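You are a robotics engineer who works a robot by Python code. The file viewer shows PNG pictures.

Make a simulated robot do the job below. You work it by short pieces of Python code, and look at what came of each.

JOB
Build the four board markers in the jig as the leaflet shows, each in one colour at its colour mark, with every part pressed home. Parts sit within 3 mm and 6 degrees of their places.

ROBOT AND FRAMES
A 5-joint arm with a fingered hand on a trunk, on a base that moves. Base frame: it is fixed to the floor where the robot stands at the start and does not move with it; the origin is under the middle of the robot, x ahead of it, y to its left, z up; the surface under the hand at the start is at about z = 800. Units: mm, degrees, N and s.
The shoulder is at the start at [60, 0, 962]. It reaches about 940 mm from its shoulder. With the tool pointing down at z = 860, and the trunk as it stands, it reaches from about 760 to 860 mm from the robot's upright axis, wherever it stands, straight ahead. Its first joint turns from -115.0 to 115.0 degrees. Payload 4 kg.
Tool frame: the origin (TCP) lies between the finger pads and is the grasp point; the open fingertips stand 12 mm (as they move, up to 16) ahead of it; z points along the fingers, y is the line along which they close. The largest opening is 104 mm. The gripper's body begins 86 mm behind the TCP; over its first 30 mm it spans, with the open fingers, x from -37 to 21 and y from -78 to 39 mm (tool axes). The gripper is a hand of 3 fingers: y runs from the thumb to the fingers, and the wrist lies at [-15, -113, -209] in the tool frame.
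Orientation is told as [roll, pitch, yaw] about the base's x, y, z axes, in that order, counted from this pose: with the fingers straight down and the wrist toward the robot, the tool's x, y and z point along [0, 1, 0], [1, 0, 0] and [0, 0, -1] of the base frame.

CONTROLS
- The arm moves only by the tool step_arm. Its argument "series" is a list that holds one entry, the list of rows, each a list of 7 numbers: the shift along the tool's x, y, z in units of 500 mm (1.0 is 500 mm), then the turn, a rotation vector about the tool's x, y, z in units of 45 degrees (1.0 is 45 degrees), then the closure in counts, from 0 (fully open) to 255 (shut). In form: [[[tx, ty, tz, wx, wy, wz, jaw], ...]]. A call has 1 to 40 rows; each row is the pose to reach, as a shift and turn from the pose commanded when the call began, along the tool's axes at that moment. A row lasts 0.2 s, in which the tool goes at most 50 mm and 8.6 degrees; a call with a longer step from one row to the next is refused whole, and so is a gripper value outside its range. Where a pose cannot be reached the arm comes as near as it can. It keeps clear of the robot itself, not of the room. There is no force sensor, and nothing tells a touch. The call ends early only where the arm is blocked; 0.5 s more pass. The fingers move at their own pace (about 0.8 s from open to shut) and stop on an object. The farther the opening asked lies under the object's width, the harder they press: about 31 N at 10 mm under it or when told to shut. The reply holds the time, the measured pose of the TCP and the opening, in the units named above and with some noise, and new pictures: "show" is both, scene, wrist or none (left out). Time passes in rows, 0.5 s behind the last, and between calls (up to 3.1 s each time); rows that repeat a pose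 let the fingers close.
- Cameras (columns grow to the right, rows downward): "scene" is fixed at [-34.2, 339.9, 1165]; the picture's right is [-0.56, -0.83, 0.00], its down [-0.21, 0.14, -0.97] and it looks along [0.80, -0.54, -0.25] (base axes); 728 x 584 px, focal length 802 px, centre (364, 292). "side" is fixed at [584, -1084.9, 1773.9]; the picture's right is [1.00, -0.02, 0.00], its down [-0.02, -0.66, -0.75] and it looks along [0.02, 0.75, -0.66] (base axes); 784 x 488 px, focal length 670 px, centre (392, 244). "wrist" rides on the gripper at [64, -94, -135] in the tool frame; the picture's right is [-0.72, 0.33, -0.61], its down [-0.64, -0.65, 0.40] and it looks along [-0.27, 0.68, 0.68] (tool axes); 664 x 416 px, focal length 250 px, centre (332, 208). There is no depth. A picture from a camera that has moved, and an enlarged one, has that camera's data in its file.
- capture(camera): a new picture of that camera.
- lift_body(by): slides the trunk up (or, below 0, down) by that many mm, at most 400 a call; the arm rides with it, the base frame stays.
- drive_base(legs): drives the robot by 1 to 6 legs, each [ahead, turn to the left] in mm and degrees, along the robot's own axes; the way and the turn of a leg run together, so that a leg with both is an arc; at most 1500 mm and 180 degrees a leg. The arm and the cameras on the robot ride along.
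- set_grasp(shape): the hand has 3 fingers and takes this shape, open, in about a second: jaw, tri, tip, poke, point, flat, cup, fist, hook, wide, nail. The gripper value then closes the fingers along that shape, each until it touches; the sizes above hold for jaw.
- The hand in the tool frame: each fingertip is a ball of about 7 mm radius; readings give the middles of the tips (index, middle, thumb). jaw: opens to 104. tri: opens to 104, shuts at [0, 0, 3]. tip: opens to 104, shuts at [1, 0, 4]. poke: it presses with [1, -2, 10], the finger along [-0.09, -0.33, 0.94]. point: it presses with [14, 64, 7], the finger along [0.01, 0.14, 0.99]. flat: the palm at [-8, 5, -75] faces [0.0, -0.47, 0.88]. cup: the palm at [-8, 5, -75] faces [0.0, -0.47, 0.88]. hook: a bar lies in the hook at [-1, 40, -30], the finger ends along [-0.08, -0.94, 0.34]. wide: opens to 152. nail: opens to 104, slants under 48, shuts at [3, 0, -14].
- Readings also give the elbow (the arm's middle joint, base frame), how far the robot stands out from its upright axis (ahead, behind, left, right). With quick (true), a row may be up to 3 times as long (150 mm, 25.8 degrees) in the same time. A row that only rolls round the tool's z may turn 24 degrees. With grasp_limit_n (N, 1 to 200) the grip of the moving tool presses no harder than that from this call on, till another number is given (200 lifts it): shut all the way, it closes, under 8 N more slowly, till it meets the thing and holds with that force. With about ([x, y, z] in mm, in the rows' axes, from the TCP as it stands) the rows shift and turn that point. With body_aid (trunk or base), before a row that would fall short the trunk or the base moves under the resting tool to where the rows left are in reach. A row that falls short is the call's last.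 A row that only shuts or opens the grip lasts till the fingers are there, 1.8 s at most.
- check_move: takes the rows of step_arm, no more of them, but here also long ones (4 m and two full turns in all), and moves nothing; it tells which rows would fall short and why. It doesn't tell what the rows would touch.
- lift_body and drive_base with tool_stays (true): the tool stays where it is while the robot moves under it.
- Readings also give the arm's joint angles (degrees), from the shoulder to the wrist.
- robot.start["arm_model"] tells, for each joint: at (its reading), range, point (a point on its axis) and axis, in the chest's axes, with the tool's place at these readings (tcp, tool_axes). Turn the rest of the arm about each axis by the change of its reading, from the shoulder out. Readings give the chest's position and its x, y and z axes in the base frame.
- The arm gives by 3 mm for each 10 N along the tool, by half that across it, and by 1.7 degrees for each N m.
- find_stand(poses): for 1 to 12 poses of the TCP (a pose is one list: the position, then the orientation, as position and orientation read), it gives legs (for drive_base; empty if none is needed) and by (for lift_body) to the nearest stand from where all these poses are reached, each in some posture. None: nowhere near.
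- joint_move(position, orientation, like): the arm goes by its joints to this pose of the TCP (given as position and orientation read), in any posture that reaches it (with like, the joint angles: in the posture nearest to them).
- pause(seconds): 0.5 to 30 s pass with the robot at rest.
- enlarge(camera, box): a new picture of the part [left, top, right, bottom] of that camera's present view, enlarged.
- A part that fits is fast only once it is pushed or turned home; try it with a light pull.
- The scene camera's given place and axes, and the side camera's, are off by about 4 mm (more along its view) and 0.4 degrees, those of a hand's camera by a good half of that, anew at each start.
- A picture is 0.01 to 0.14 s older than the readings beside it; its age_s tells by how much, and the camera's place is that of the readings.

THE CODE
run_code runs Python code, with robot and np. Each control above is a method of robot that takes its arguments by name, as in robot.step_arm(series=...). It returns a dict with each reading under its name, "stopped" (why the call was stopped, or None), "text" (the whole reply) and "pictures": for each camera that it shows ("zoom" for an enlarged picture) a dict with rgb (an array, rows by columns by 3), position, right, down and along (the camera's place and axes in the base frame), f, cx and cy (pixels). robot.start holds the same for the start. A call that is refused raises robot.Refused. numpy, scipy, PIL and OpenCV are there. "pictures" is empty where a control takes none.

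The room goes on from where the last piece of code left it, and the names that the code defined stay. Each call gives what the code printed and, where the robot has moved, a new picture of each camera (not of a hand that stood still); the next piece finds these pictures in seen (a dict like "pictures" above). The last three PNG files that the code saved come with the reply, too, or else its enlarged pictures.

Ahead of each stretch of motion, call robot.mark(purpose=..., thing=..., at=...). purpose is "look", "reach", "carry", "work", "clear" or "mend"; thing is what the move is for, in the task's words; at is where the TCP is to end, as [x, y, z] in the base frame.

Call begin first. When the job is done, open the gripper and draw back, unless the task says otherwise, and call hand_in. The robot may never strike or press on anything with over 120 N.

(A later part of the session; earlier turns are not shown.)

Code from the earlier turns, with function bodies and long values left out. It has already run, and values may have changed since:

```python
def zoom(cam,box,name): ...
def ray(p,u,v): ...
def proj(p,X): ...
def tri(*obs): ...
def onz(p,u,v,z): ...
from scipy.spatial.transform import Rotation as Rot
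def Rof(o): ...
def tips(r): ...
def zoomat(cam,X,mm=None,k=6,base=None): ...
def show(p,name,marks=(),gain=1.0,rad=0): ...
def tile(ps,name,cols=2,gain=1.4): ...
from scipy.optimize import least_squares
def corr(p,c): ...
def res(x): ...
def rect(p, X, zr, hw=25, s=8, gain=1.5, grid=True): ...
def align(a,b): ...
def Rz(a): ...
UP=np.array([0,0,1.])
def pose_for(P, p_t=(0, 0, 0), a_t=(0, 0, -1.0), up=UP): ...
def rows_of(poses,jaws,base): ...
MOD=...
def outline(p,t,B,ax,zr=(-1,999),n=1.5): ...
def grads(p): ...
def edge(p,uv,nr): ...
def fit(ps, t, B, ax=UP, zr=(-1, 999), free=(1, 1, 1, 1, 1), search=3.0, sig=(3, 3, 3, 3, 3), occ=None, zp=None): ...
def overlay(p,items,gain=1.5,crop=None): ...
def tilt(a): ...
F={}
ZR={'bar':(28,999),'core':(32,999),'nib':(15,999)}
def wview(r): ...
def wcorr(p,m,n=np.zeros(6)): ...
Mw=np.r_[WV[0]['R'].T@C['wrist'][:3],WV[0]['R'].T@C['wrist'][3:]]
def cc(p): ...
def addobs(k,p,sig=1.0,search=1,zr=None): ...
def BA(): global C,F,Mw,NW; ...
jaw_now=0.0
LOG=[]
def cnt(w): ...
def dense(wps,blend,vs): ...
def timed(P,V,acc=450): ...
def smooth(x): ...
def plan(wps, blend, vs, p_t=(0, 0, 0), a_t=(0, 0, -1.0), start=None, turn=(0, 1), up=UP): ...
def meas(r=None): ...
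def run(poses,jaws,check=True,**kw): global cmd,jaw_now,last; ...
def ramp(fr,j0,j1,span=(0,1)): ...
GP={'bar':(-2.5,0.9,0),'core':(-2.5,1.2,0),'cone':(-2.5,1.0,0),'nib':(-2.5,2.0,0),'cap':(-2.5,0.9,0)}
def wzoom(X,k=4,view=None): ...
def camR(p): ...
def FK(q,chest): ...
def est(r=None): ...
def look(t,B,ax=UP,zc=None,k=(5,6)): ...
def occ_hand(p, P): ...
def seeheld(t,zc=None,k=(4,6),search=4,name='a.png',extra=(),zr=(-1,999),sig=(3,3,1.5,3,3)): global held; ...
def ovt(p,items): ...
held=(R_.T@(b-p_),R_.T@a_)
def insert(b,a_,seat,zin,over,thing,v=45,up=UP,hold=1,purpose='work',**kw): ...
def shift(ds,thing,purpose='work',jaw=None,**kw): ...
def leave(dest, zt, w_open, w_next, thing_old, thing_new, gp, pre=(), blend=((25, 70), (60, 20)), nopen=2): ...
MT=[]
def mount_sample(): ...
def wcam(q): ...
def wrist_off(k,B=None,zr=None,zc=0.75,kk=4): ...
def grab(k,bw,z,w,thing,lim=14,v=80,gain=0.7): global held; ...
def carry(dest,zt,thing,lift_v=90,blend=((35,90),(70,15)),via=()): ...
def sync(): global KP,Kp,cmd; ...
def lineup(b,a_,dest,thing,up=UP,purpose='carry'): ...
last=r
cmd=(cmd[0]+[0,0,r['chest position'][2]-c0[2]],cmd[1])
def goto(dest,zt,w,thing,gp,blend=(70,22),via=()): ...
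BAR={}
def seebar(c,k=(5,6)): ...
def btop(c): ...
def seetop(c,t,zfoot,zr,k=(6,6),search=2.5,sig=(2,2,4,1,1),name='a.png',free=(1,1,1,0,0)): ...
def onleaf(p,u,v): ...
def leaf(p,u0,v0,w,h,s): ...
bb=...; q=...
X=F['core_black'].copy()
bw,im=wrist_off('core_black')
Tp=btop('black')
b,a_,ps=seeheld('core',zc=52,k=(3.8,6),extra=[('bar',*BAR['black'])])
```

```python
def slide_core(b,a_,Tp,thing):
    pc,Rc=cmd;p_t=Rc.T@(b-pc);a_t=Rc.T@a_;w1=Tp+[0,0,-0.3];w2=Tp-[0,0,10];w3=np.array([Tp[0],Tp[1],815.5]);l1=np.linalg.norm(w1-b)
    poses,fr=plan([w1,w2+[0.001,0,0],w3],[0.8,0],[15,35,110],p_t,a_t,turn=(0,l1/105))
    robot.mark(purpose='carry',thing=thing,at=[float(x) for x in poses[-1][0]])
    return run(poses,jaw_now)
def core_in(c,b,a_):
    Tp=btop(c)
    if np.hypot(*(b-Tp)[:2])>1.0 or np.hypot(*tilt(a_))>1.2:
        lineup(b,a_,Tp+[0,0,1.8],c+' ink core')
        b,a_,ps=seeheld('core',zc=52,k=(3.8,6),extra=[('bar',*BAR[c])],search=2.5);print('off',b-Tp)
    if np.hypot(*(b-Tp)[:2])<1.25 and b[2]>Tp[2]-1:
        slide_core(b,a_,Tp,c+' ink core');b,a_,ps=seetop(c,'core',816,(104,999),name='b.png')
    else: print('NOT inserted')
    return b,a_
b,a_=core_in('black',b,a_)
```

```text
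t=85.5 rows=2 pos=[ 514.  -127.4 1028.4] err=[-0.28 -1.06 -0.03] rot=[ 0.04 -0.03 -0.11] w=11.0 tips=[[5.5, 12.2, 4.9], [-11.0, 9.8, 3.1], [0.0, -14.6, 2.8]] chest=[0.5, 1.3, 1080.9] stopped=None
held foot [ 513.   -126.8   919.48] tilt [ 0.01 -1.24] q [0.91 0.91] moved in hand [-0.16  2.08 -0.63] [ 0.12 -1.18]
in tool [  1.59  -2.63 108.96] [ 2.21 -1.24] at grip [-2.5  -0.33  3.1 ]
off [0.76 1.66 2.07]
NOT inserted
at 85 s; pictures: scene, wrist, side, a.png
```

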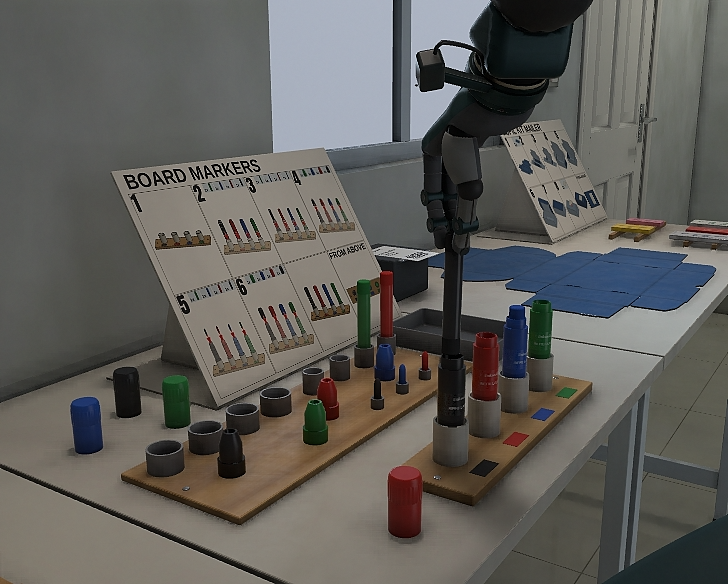

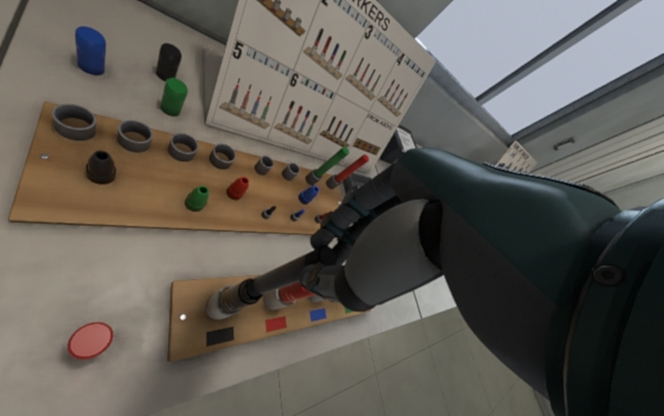

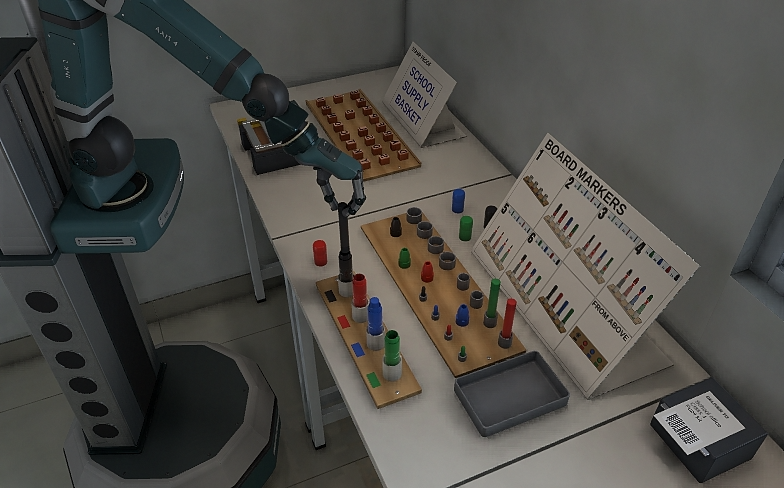

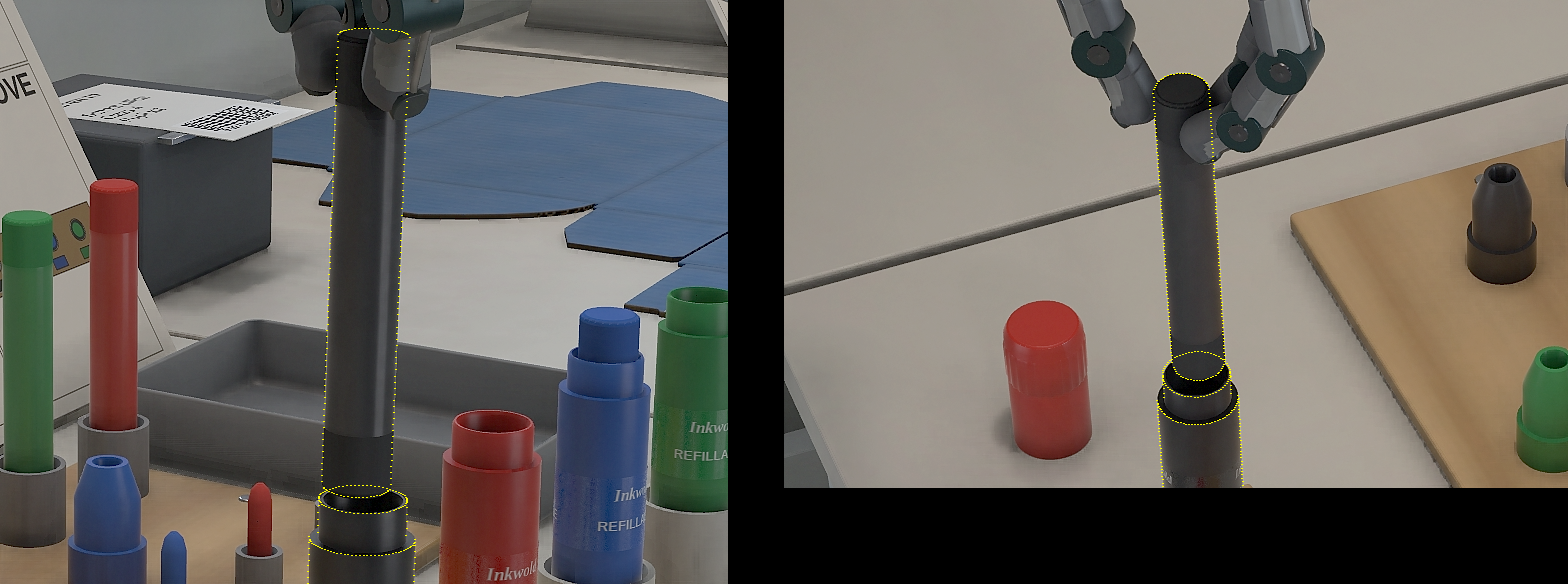

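```python
def pnp(keys):
    base=mount_sample();O=[]
    for k in keys:
        t=k.split('_')[0];X=F[k]+[0,0,MOD[t]['L']*0.6];u,v=proj(base,X)
        if not(15<u<650 and 15<v<400):continue
        q=wcam(zoomat('wrist',X,k=5,base=base));bb,aa,g=fit([q],t,F[k],zr=ZR.get(t,(-1,999)),free=(1,1,1,0,0),search=3,sig=(3,3,3,1,1))
        if g[0]>0.6:O.append((X,q,proj(q,bb+[0,0,MOD[t]['L']*0.6])))
    pp,RR=est()
    def cam(q,x):
        Rn=Rot.from_rotvec(np.radians(x[3:])).as_matrix();return corr(q,np.r_[x[:3]+(Rn-np.eye(3))@(q['position']-pp),x[3:]])
    s=least_squares(lambda x:np.concatenate([proj(cam(q,x),X)-uv for X,q,uv in O]+[x[:3]/2,x[3:]/1.0]),np.zeros(6),loss='soft_l1')
    print('pnp',len(O),'true minus read',s.x,'rms',np.sqrt((s.fun**2).mean()));return s.x
x=pnp(['cap_blue','cap_green','cap_black','cap_red','cone_black','cone_green','cone_red','cone_blue','core_green','nib_black','nib_blue'])
def inhand(t,zr=(-1,999)):
    pp,RR=est();B=pp+RR@held[0];ax=RR@held[1];base=mount_sample();q=wcam(zoomat('wrist',B+ax*MOD[t]['L']*0.45,k=5,base=base))
    bb,aa,g=fit([q],t,B,ax,zr=zr,free=(1,1,0,1,1),search=3,occ=occ_hand,sig=(1,1,1,2,2),zp=float(held[0][2]-3));print('wrist: foot in tool',RR.T@(bb-pp),tilt(-RR.T@aa),g)
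    return overlay(q,[(t,B,ax)])
tile([inhand('core')],'a.png',1,1)
print(last['joint angles'],LOG[-2][1]['joint angles'])
```

```text
pnp 10 true minus read [ 0.08 -0.68 -0.44 -0.01  0.   -0.01] rms 0.17229372358907652
wrist: foot in tool [  2.02  -3.14 108.95] [ 2.05 -1.13] [0.91]
[17.4, 1.8, 0.0, 125.1, 0.0, 15.1, -1.7] [17.6, 1.4, 0.0, 124.6, 0.0, 17.0, -0.1]
at 85 s; pictures: a.png
```

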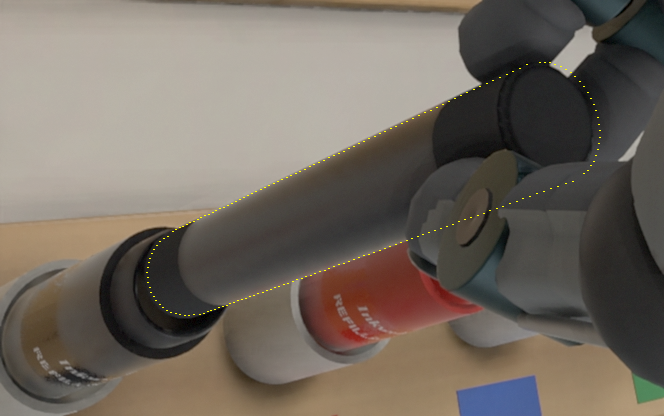

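```python
Tp=btop('black');d=Tp-b;d[1]-=0.6;d[0]-=0.15
shift([[d[0],d[1],-1.5],[d[0],d[1],-4.5],[d[0],d[1],-7.5]],'black ink core',purpose='carry')
b,a_,ps=seeheld('core',zc=52,k=(3.8,6),zr=(10,999),extra=[('bar',*BAR['black'])],search=2.5);print('off',b-Tp)
```

```text
t=86.5 rows=3 pos=[ 513.  -129.  1020.2] err=[-0.37 -0.4  -0.73] rot=[-0.33 -0.23 -0.32] w=11.0 tips=[[5.5, 12.2, 4.9], [-11.0, 9.8, 3.1], [0.0, -14.6, 2.8]] chest=[0.5, 1.4, 1080.9] stopped=None
held foot [ 512.77 -128.98  911.58] tilt [ 0.11 -1.37] q [0.92 0.98] moved in hand [0.13 0.39 0.32] [ 0.19 -0.38]
in tool [  1.99  -2.61 108.63] [ 2.52 -1.53] at grip [-2.65  0.22  3.14]
off [ 0.52 -0.52 -5.83]
at 86 s; pictures: scene, wrist, side, a.png
```

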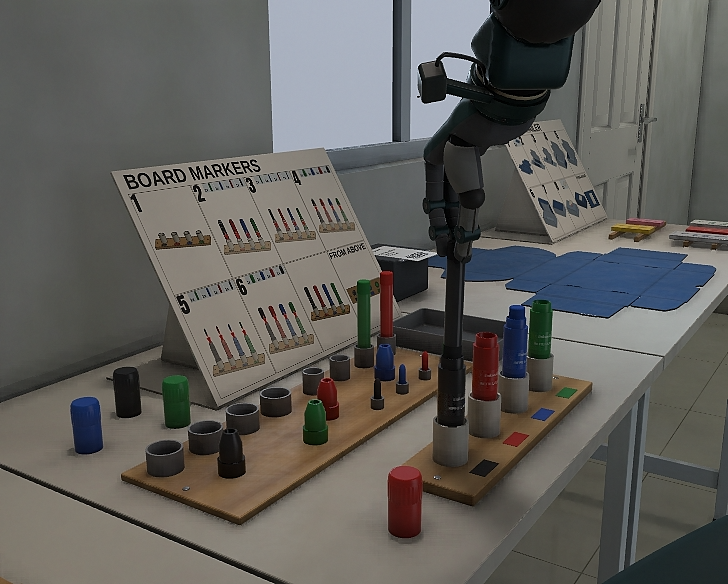

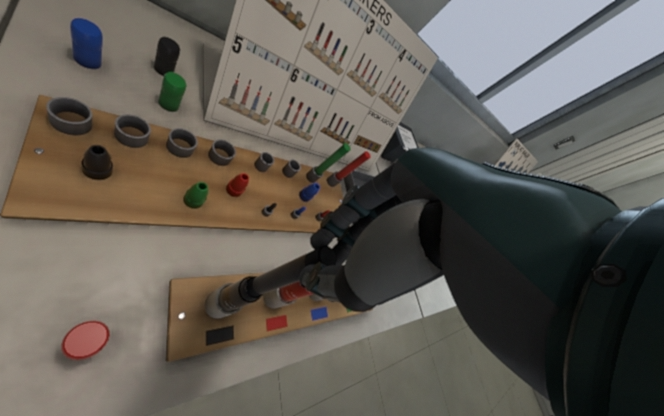

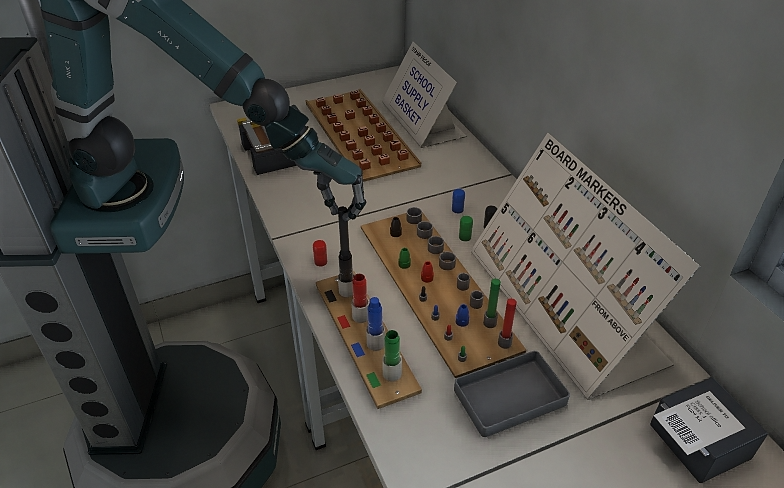

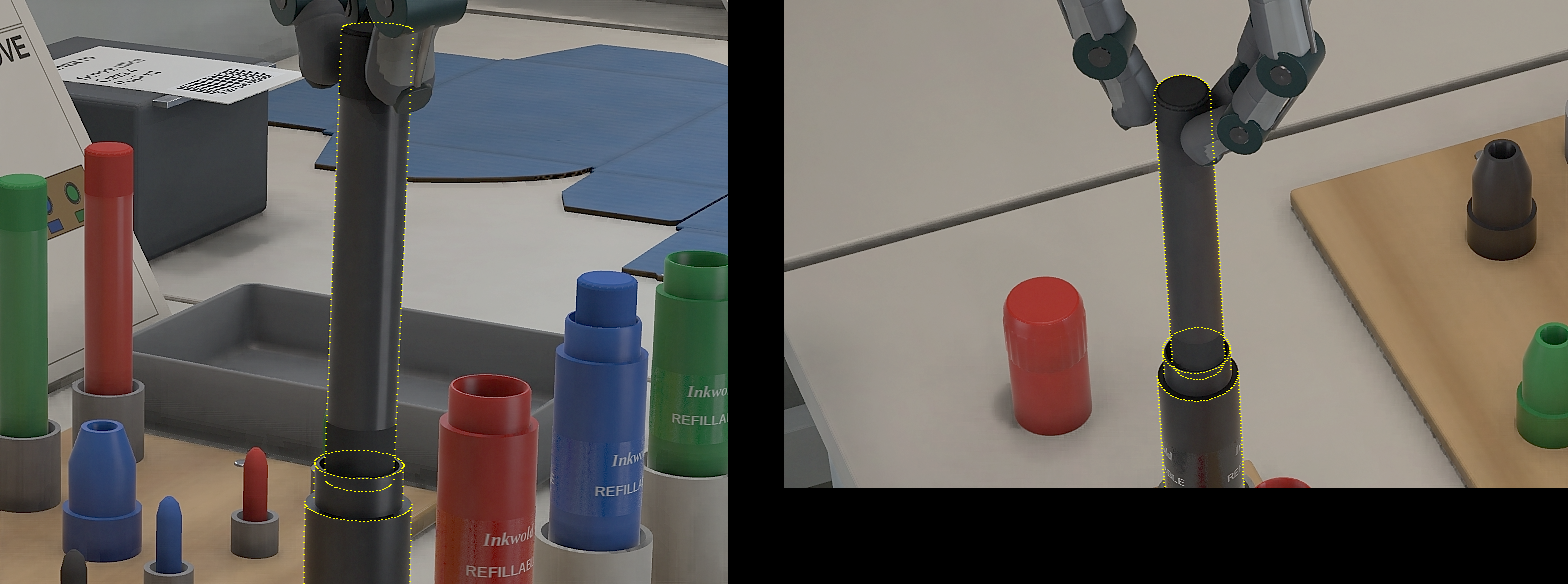

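```python
def core_down(b,a_,c):
    Tp=btop(c);zf=max(815.0,923.9+3.3-held[0][2])
    insert(b,a_,np.array([Tp[0],Tp[1],zf]),b[2]-zf-8,0,c+' ink core',v=100,purpose='carry')
def insert(b,a_,seat,zin,over,thing,v=45,up=UP,hold=1,purpose='work',v1=22,**kw):
    pc,Rc=cmd;p_t=Rc.T@(b-pc);a_t=Rc.T@a_;seat=np.array(seat,float);up=np.array(up,float)
    w1=seat+up*zin;w2=seat-up*over;l1=np.linalg.norm(w1-b);tot=l1+zin+over
    poses,fr=plan([w1,w2],[1.5],[v1,v],p_t,a_t,turn=(0,l1/tot),up=up)
    robot.mark(purpose=purpose,thing=thing,at=[float(x) for x in poses[-1][0]])
    return run(poses+[poses[-1]]*(hold-1),jaw_now,**kw)
core_down(b,a_,'black')
b,a_,ps=seetop('black','core',818,(104,999),name='b.png')
assert b[2]<823
X=F['core_green'].copy();X[2]=938
leave(X,968,32,34,'black ink core','green ink core',GP['core'],blend=((18,70),(70,20)))
bw,im=wrist_off('core_green')
b,a_,ps=seetop('black','core',815.5,(106,999),name='b.png')
ps=seebar('green')
```

```text
t=88.5 rows=8 pos=[ 514.3 -126.5  928.5] err=[ 1.76 -1.04  0.62] rot=[-0.29 -0.06  0.04] w=11.1 tips=[[5.5, 12.2, 4.9], [-11.0, 9.8, 3.1], [0.0, -14.6, 2.8]] chest=[0.4, 1.4, 1080.9] stopped=None
black core foot [ 512.11 -128.08  819.38] top [ 512.11 -128.08  933.18] [-0.  0.] [1.   0.94]
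t=89.6 rows=1 pos=[ 513.5 -125.7  927.4] err=[ 0.96 -0.24 -0.48] rot=[-0.17  0.01 -0.06] w=31.5 tips=[[6.1, 23.1, 3.6], [-11.4, 23.9, 4.1], [0.4, -24.2, 3.9]] chest=[0.5, 1.4, 1080.9] stopped=None
t=92.5 rows=12 pos=[ 786.9 -217.5  936.2] err=[-2.   -1.33 -1.8 ] rot=[-0.16  0.16 -0.04] w=33.1 tips=[[6.3, 24.4, 3.1], [-11.4, 23.9, 4.1], [0.4, -24.2, 3.9]] chest=[0.5, 1.3, 1080.9] stopped=None
sync [-0.95 -1.   -1.85 -0.17  0.1   0.03] -> [-0.25 -0.26 -0.54 -0.02  0.04 -0.01]
wrist sees core_green off [-1.07  1.61  0.  ] [0.97] in tool [ 1.15 -0.5  -0.  ] mount [  64.11  -95.01 -136.05] [  61.96  -94.18 -136.68]
black core foot [ 512.38 -128.78  815.64] top [ 512.38 -128.78  929.44] [-0.  0.] [0.97 0.97]
green barrel top [ 598.18 -336.83  917.39] foot off [-0.23  0.13 -1.16] [ 0.09 -0.12] [0.7  0.63]
at 92 s; pictures: scene, wrist, side, b.png
```

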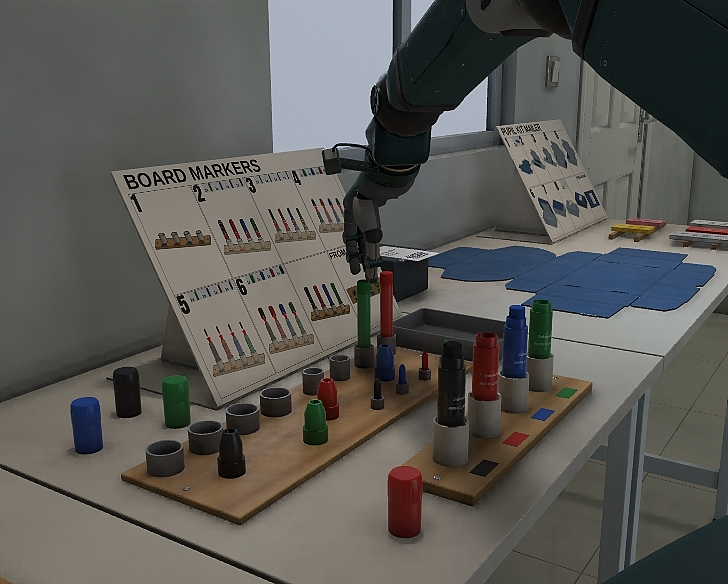

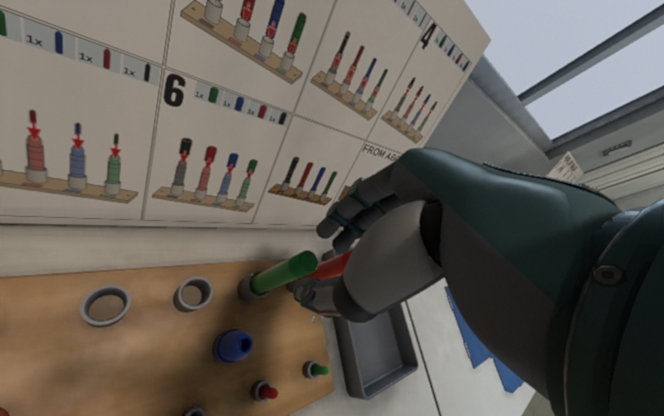

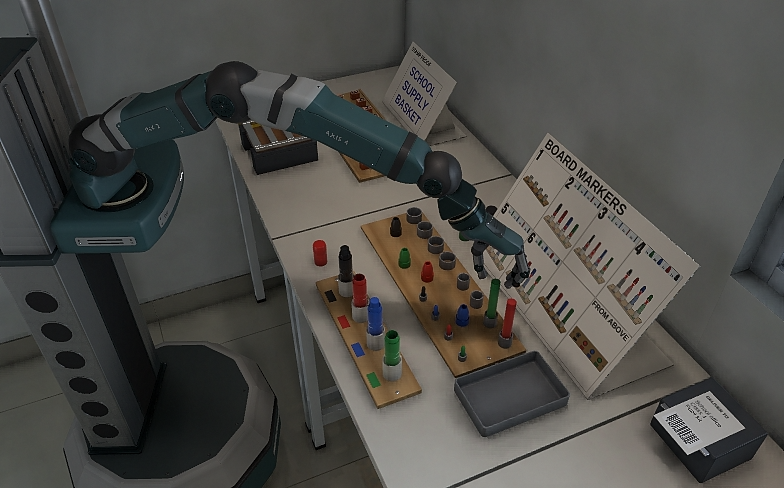

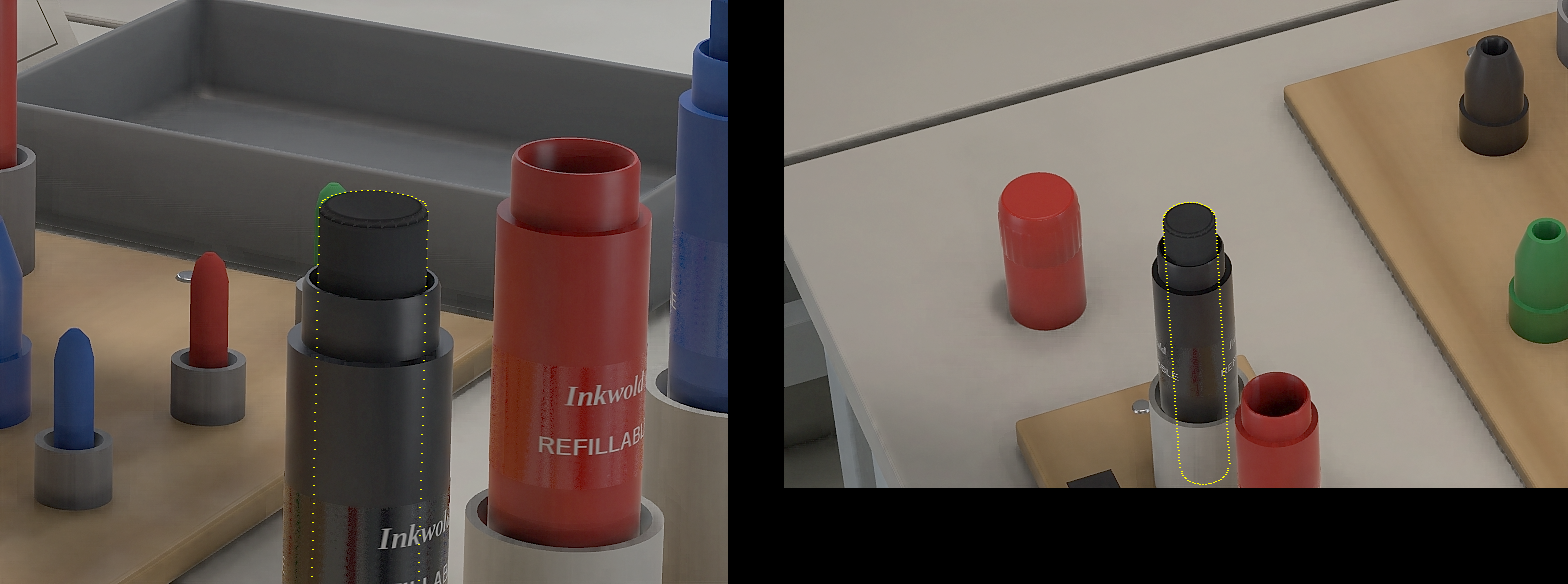

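```python
u=[];[u.append(m) for m in MT if not any(np.allclose(m[0],x[0]) for x in u)];MT[:]=u
def mount_sample():
    p=robot.capture(camera='wrist')['pictures']['wrist'];pp,RR=est();m=(RR.T@(p['position']-pp),RR.T@camR(p))
    if not any(np.allclose(m[0],x[0]) for x in MT):MT.append(m)
    return p
print(len(MT),np.mean([x[0] for x in MT],0),np.std([x[0] for x in MT],0))
def pnp(keys):
    base=mount_sample();O=[]
    for k in keys:
        t=k.split('_')[0];X=F[k]+[0,0,MOD[t]['L']*0.6];u,v=proj(base,X)
        if not(15<u<650 and 15<v<400):continue
        q=wcam(zoomat('wrist',X,k=4,base=base));bb,aa,g=fit([q],t,F[k],zr=ZR.get(t,(-1,999)),free=(1,1,1,0,0),search=3,sig=(3,3,3,1,1),occ=occ_hand)
        if g[0]>0.6:
            for h in((0.6,) if t!='core' else (0.5,0.95)):O.append((F[k]+[0,0,MOD[t]['L']*h],q,proj(q,bb+[0,0,MOD[t]['L']*h])))
    pp,RR=est()
    def cam(q,x):
        Rn=Rot.from_rotvec(np.radians(x[3:])).as_matrix();return corr(q,np.r_[x[:3]+(Rn-np.eye(3))@(q['position']-pp),x[3:]])
    s=least_squares(lambda x:np.concatenate([proj(cam(q,x),X)-uv for X,q,uv in O]+[x[:3]/1.2,x[3:]/0.2]),np.zeros(6),loss='soft_l1')
    print('pnp',len(O),'true minus read',s.x,'rms',round(np.sqrt((s.fun**2).mean()),2),'true minus cmd',pp+s.x[:3]-cmd[0],'given cam - true',base['position']+RR@Mw[:3]-cam(O[0][1],s.x)['position']);return s.x
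x=pnp(['core_green','cone_blue','nib_red','nib_green','nib_blue'])
bw=F['core_green']-x[:3];print(bw-F['core_green'])
grab('core_green',bw,918.5,10,'green ink core',lim=8,gain=0.7)
Tp=btop('green')
carry(Tp+[0,0,5],945,'green ink core',lift_v=130,blend=((95,90),(50,14)))
b,a_,ps=seeheld('core',zc=52,k=(4.5,6),extra=[('bar',*BAR['green'])]);print('off',b-Tp)
im=inhand('core')
```

```text
9 [  64.12  -94.84 -136.25] [0.95 0.71 0.87]
pnp 5 true minus read [ 0.49 -1.17  0.75  0.17 -0.1  -0.1 ] rms 0.76 true minus cmd [-0.21 -1.91 -0.57] given cam - true [-0.44 -0.81 -0.46]
[-0.49  1.17 -0.75]
correction [0.4 1.6]
t=95.1 rows=4 pos=[ 789.2 -216.6  916.7] err=[ 0.16 -1.76 -1.8 ] rot=[-0.07  0.13 -0.14] w=13.0 tips=[[5.2, 11.7, 3.6], [-10.9, 11.8, 4.2], [0.2, -13.7, 1.8]] chest=[0.6, 1.3, 1080.9] stopped=None
t=98.0 rows=12 pos=[ 600.1 -335.5 1031.3] err=[ 1.54  0.02 -1.66] rot=[ 0.    0.   -0.01] w=11.5 tips=[[5.2, 11.7, 3.6], [-11.1, 11.3, 3.2], [0.1, -14.8, 3.3]] chest=[0.5, 1.4, 1080.9] stopped=None
sync [ 1.18  0.56 -1.64  0.03  0.04 -0.01] -> [ 0.27  0.1  -0.43  0.02  0.    0.01]
held foot [ 599.78 -338.    921.36] tilt [-0.92  0.13] q [0.93 0.99] moved in hand [ 0.5  -1.78  0.62] [-0.96  0.16]
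in tool [ -2.51   1.8  109.95] [0.4  0.89] at grip [-3.26  0.14  3.02]
off [ 1.6  -1.17  3.97]
wrist: foot in tool [ -1.97   0.57 109.96] [0.72 0.26] [0.98]
at 98 s; pictures: scene, wrist, side, a.png
```

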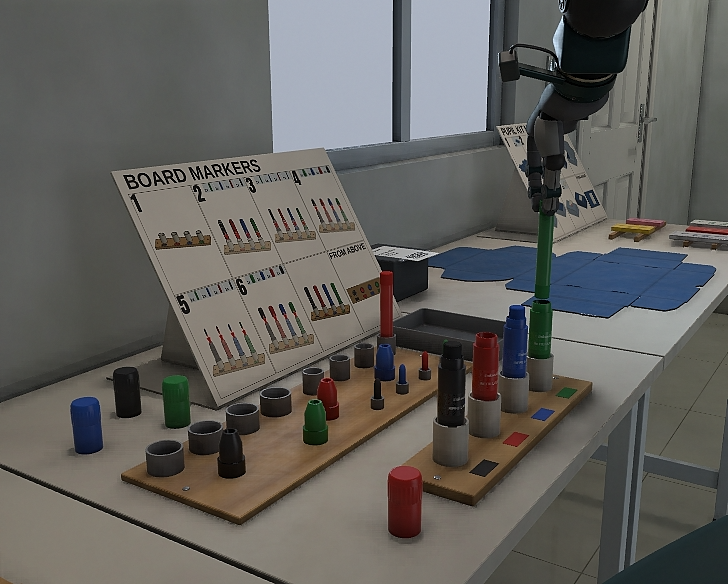

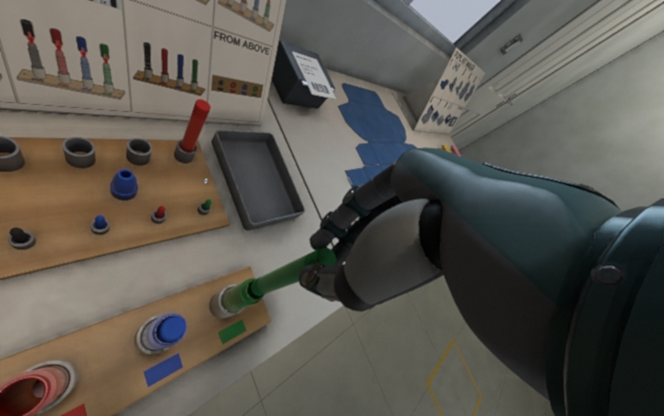

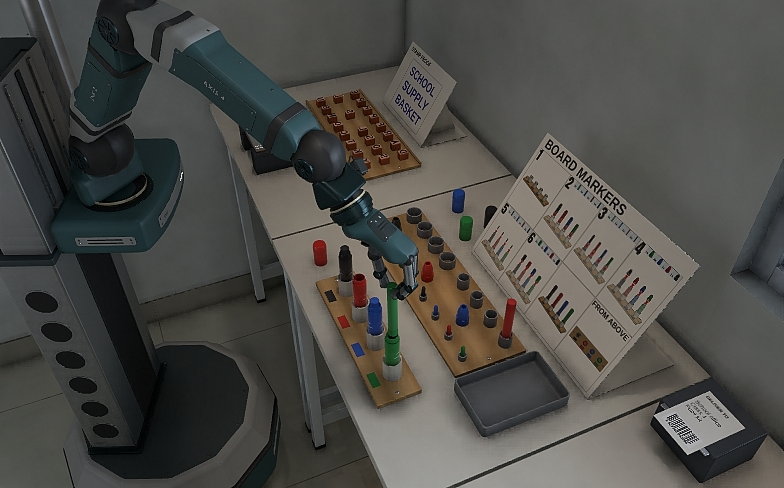

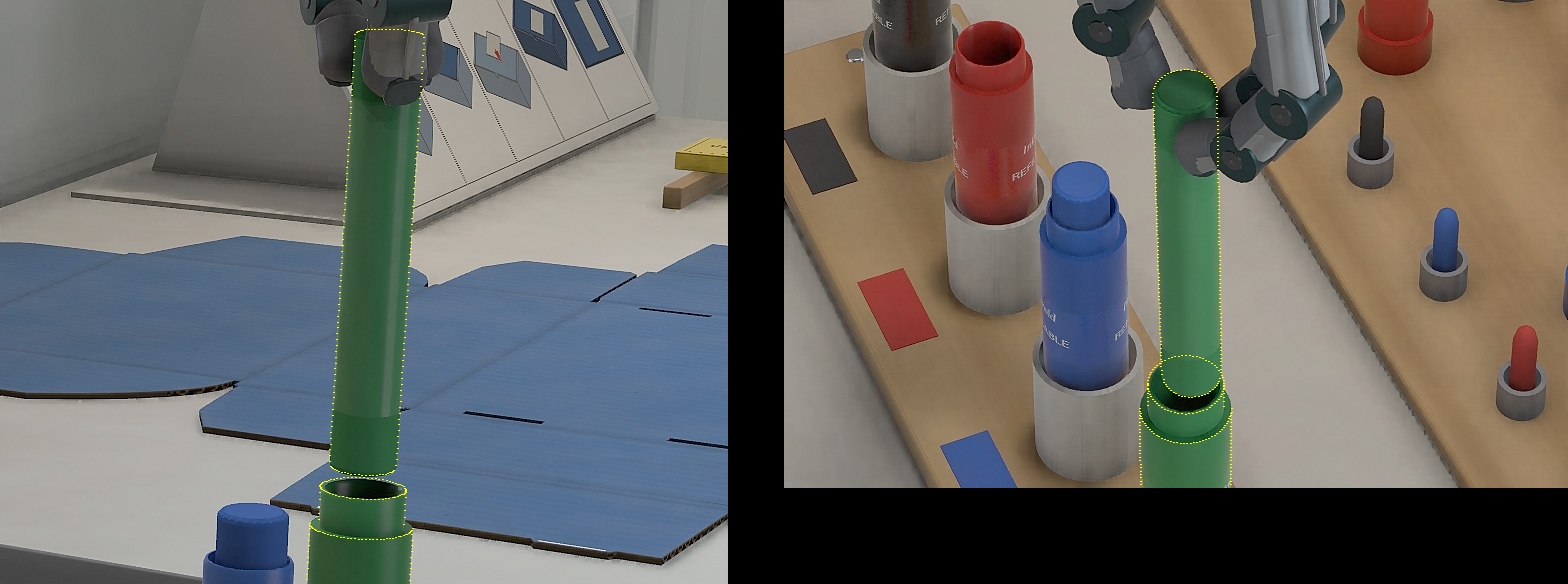

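```python
def enter(b,Tp,depth,thing,gap=1.0):
    d=Tp-b;z1=min(0,d[2]+gap+1.0)
    zs=[z1*0.6,d[2]+0.3 if d[2]+0.3<z1 else z1-1,d[2]-depth*0.5,d[2]-depth]
    return shift([[d[0],d[1],z] for z in zs],thing,purpose='carry')
def core_in(c,b,a_):
    Tp=btop(c);z0=held[0][2]
    enter(b,Tp,5.5,c+' ink core')
    b,a_,ps=seeheld('core',zc=52,k=(4,6),zr=(10,999),extra=[('bar',*BAR[c])],search=2.5);print('off',b-Tp)
    assert b[2]<Tp[2]-3.2 and np.hypot(*(b-Tp)[:2])<2.2
    core_down(b,a_,c);b,a_,ps=seetop(c,'core',818,(104,999),name='b.png');assert b[2]<823
core_in('green',b,a_)
```

```text
t=99.3 rows=4 pos=[ 596.8 -336.1 1025. ] err=[-0.42 -1.85  1.94] rot=[-0.08 -0.08 -0.02] w=11.9 tips=[[6.1, 11.0, 3.5], [-11.1, 11.3, 3.2], [0.1, -14.8, 3.3]] chest=[0.3, 1.5, 1080.9] stopped=None
held foot [ 594.15 -339.8   916.38] tilt [1.25 0.95] q [0.91 0.99] moved in hand [-3.56 -1.    1.2 ] [2.28 0.72]
in tool [ -5.3   -0.62 108.75] [-1.45 -0.63] at grip [-2.62  0.53  3.04]
off [-4.03 -2.98 -1.01]
Traceback (most recent call last):
  File "code54", line 11, in <module>
    core_in('green',b,a_)
    ~~~~~~~^^^^^^^^^^^^^^
  File "code54", line 9, in core_in
    assert b[2]<Tp[2]-3.2 and np.hypot(*(b-Tp)[:2])<2.2
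           ^^^^^^^^^^^^^^^^^^^^^^^^^^^^^^^^^^^^^^^^^^^^
AssertionError
at 99 s; pictures: scene, wrist, side, a.png
```

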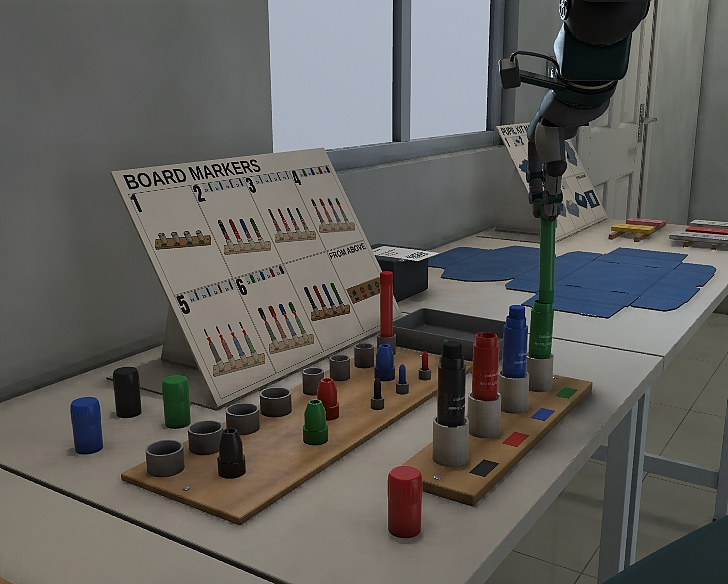

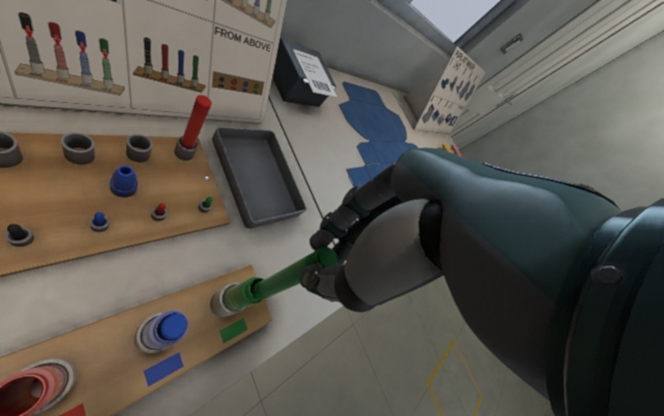

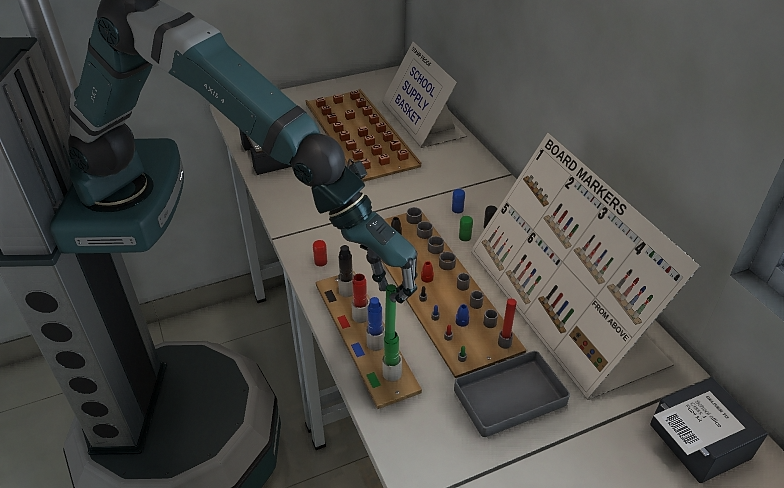

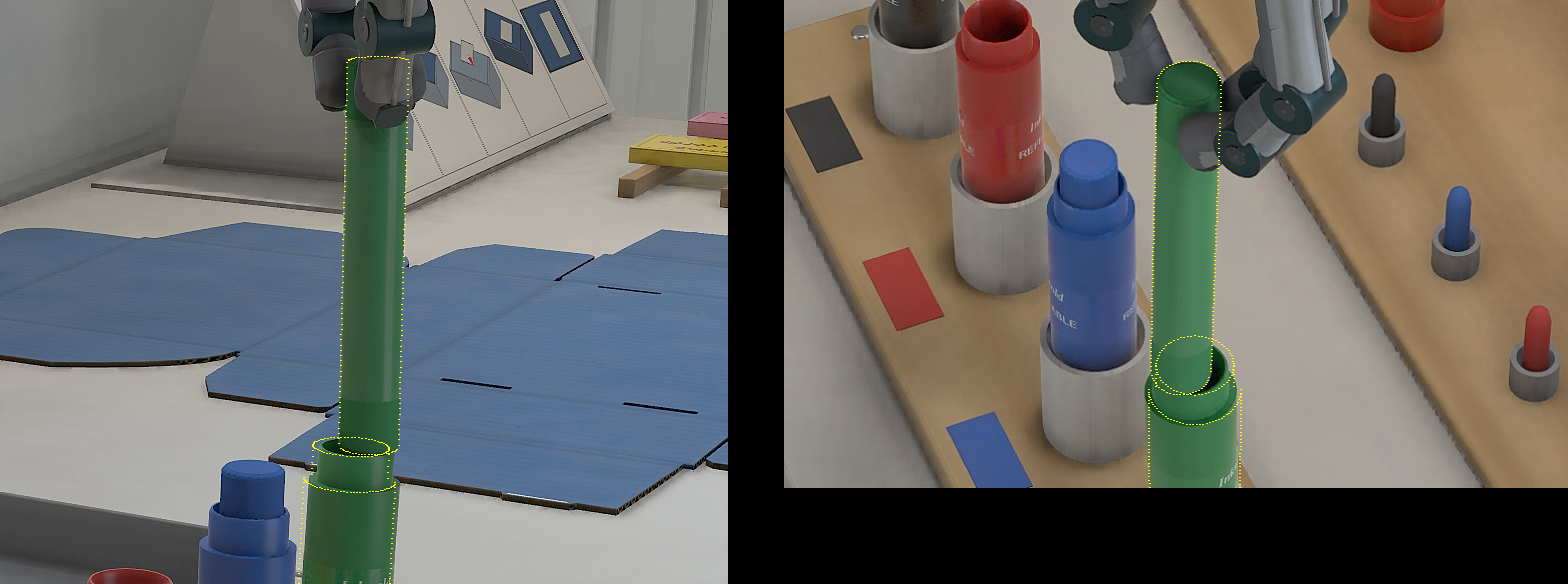

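```python
shift([[0,0,5],[3.2,2.0,6]],'green ink core',purpose='mend')
ps=seebar('green');Tp=btop('green')
b,a_,ps=seeheld('core',zc=52,k=(4,6),extra=[('bar',*BAR['green'])],search=3);print('off',b-Tp)
```

```text
t=100.2 rows=2 pos=[ 599.2 -335.  1028.9] err=[-1.22 -2.75 -0.16] rot=[0.26 0.06 0.08] w=9.9 tips=[[5.7, 11.6, 4.6], [-10.8, 11.3, 4.0], [0.1, -14.8, 3.3]] chest=[0.5, 1.2, 1080.8] stopped=None
green barrel top [ 598.1  -336.85  917.57] foot off [-0.   -0.11 -0.98] [-0.07 -0.01] [0.65 0.59]
held foot [ 592.78 -338.08  919.61] tilt [3.58 0.87] q [0.85 0.99] moved in hand [-3.88 -0.41 -0.8 ] [2.22 0.21]
in tool [ -7.77  -3.64 109.55] [-2.85 -2.37] at grip [-2.48  0.75  3.22]
off [-5.32 -1.23  2.05]
at 100 s; pictures: scene, wrist, side, a.png
```

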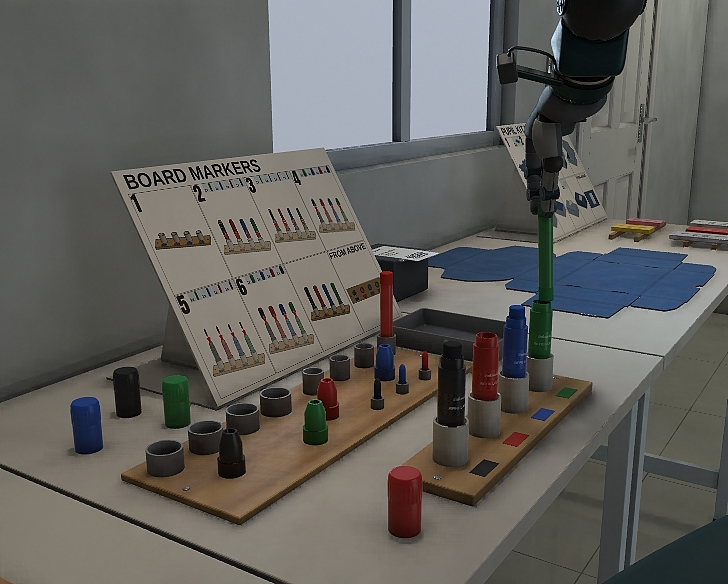

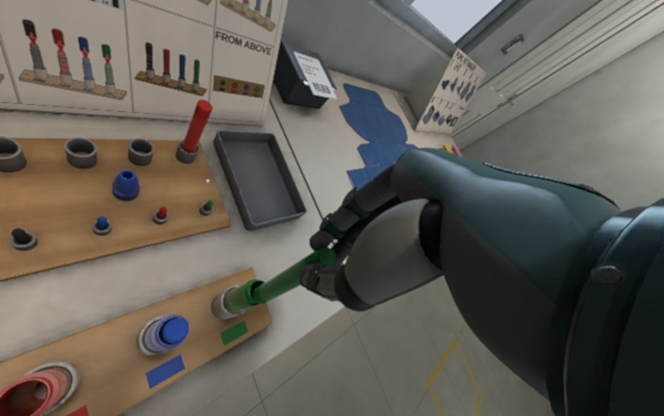

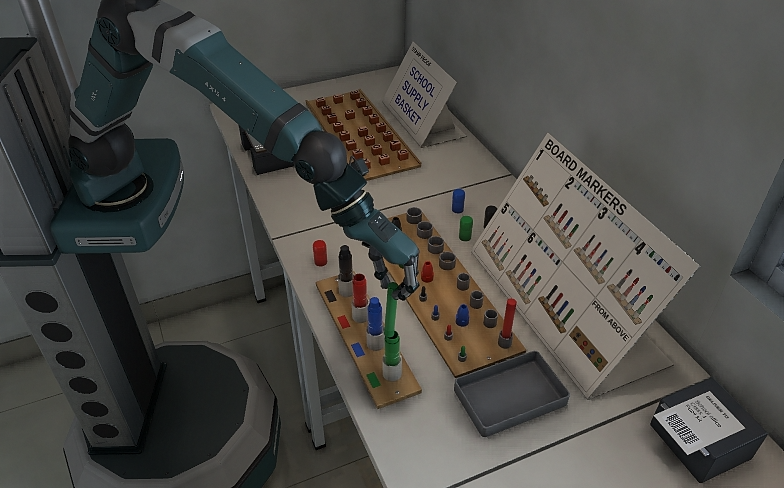

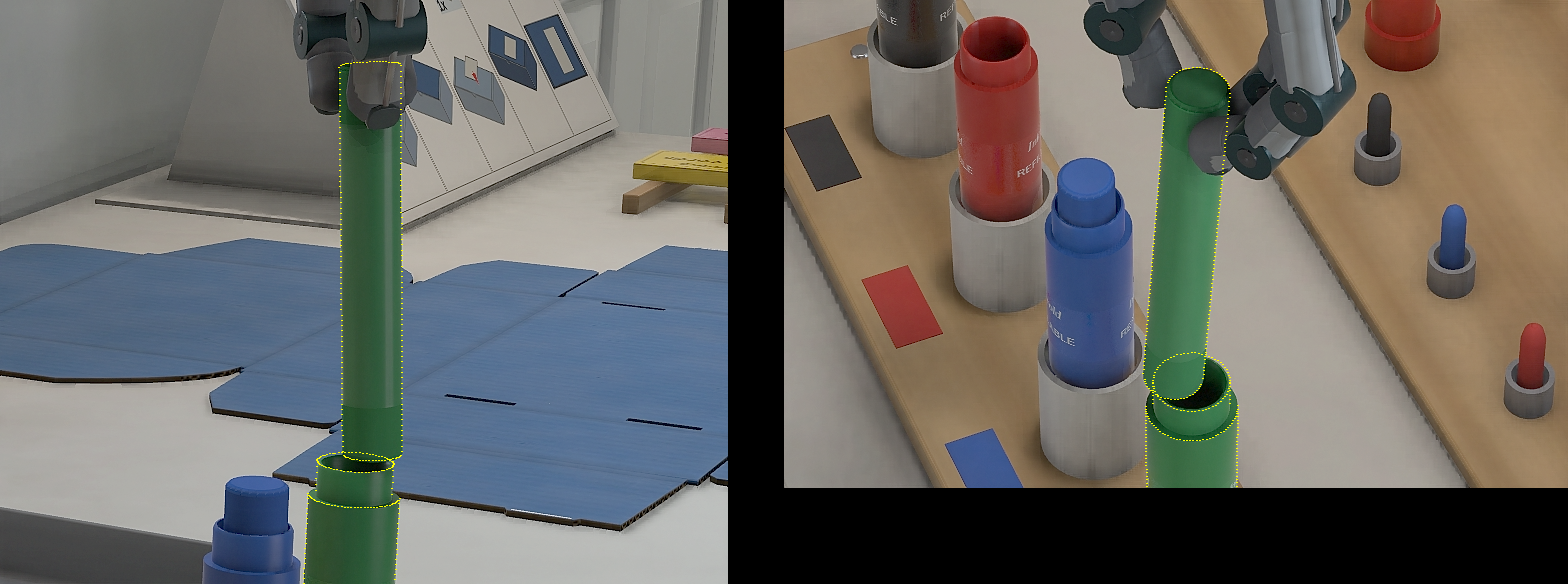

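```python
lineup(b,a_,Tp+[0,0,1.5],'green ink core',purpose='mend')
b,a_,ps=seeheld('core',zc=52,k=(4,6),extra=[('bar',*BAR['green'])],search=3);print('off',b-Tp)
```

```text
t=101.3 rows=3 pos=[ 599.7 -334.2 1030.6] err=[ 0.56 -1.45  1.75] rot=[-0.23  0.04  0.08] w=10.5 tips=[[6.8, 12.5, 3.9], [-10.8, 11.3, 4.0], [0.1, -14.8, 3.3]] chest=[0.7, 1.2, 1080.9] stopped=None
held foot [ 607.55 -333.98  920.05] tilt [-4.94 -1.03] q [0.81 0.99] moved in hand [ 8.56  2.81 -0.25] [-4.97 -1.41]
in tool [ -0.43   1.54 110.35] [1.24 0.78] at grip [-2.75  0.08  3.04]
off [9.45 2.87 2.48]
at 101 s; pictures: scene, wrist, side, a.png
```

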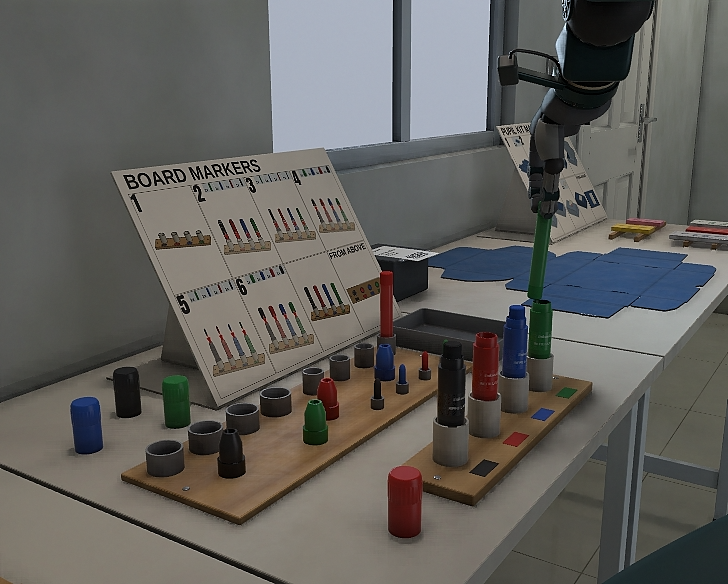

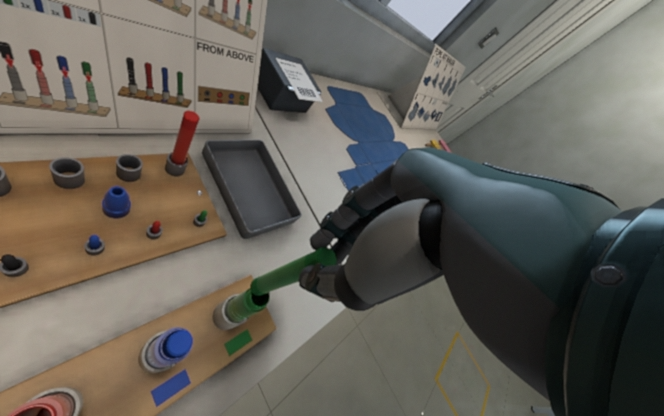

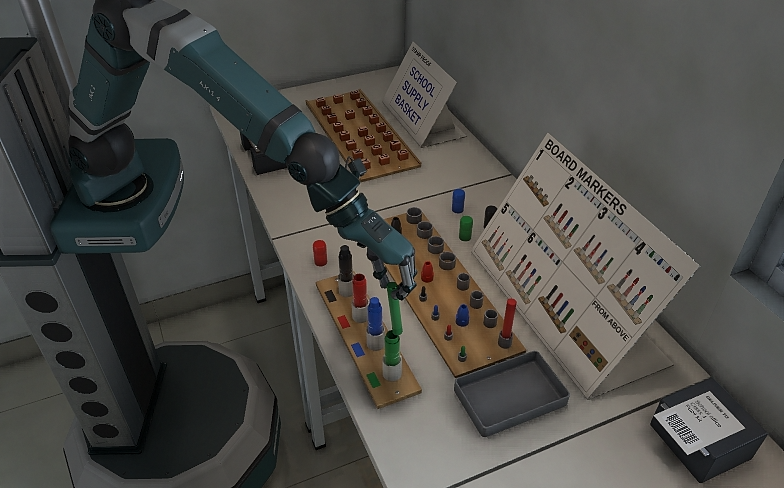

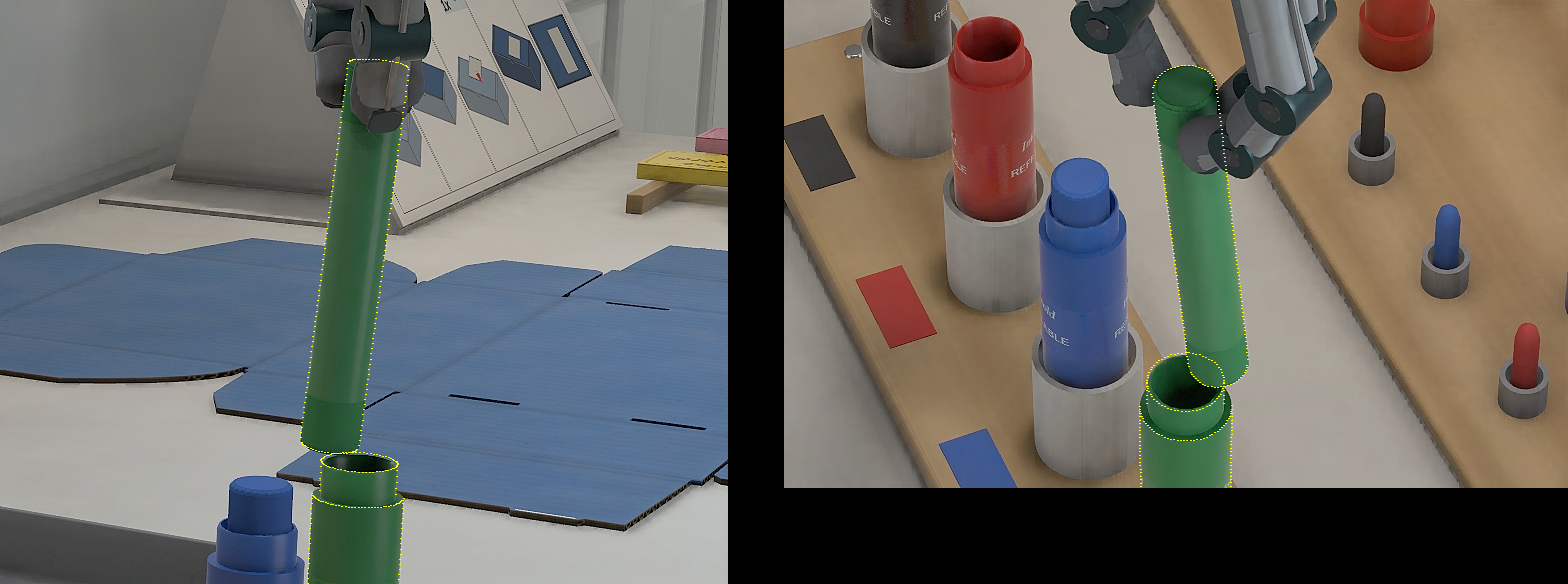

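```python
im=inhand('core')
print([ (k,p['age_s']) for k,p in seen.items()],[p['age_s'] for p in ps])
ims=[im]
for i in range(2):
    q=look('core',b,a_,zc=40,k=(5,6));print([p['age_s'] for p in q],fit(q,'core',b,a_,search=2,occ=occ_hand)[0])
pp,RR=est()
q=look('core',b,a_,zc=105,k=(9,9));w=wcam(zoomat('wrist',pp,k=7,base=mount_sample()))
tile([im,w]+q,'a.png',2,1.5)
print(last['text'])
```

```text
wrist: foot in tool [ -0.79   0.27 110.31] [1.17 0.59] [1.]
[('scene', 0.033), ('wrist', 0.036), ('side', 0.021)] [0.033, 0.021]
[0.033, 0.021] [ 607.58 -333.96  920.01]
[0.033, 0.021] [ 607.58 -333.97  920.06]
time_s: 101.3
position: [599.7, -334.2, 1030.6]
orientation: [2.5, -2.6, -36.6]
width: 10.5
shape: jaw
fingertips: [[6.8, 12.5, 3.9], [-10.8, 11.3, 4.0], [0.1, -14.8, 3.3]]
joint angles: [33.4, 25.8, 0.0, 92.9, 0.0, 21.7, 4.0]
elbow: [212.3, -100.3, 1368.9]
joints allow a turn about the tool's z of: [0.0, 0.0]
trunk travel left (down, up): [-595.0, 395.0]
robot x, y, heading: [-0.5, 0.2, -0.0]
stands out: [639.0, 286.0, 326.0, 381.0]
chest position: [0.7, 1.2, 1080.9]
chest axes: [[1.0, 0.0, -0.0002], [0.0, 1.0, 0.0001], [0.0002, -0.0001, 1.0]]
at 101 s; pictures: a.png
```

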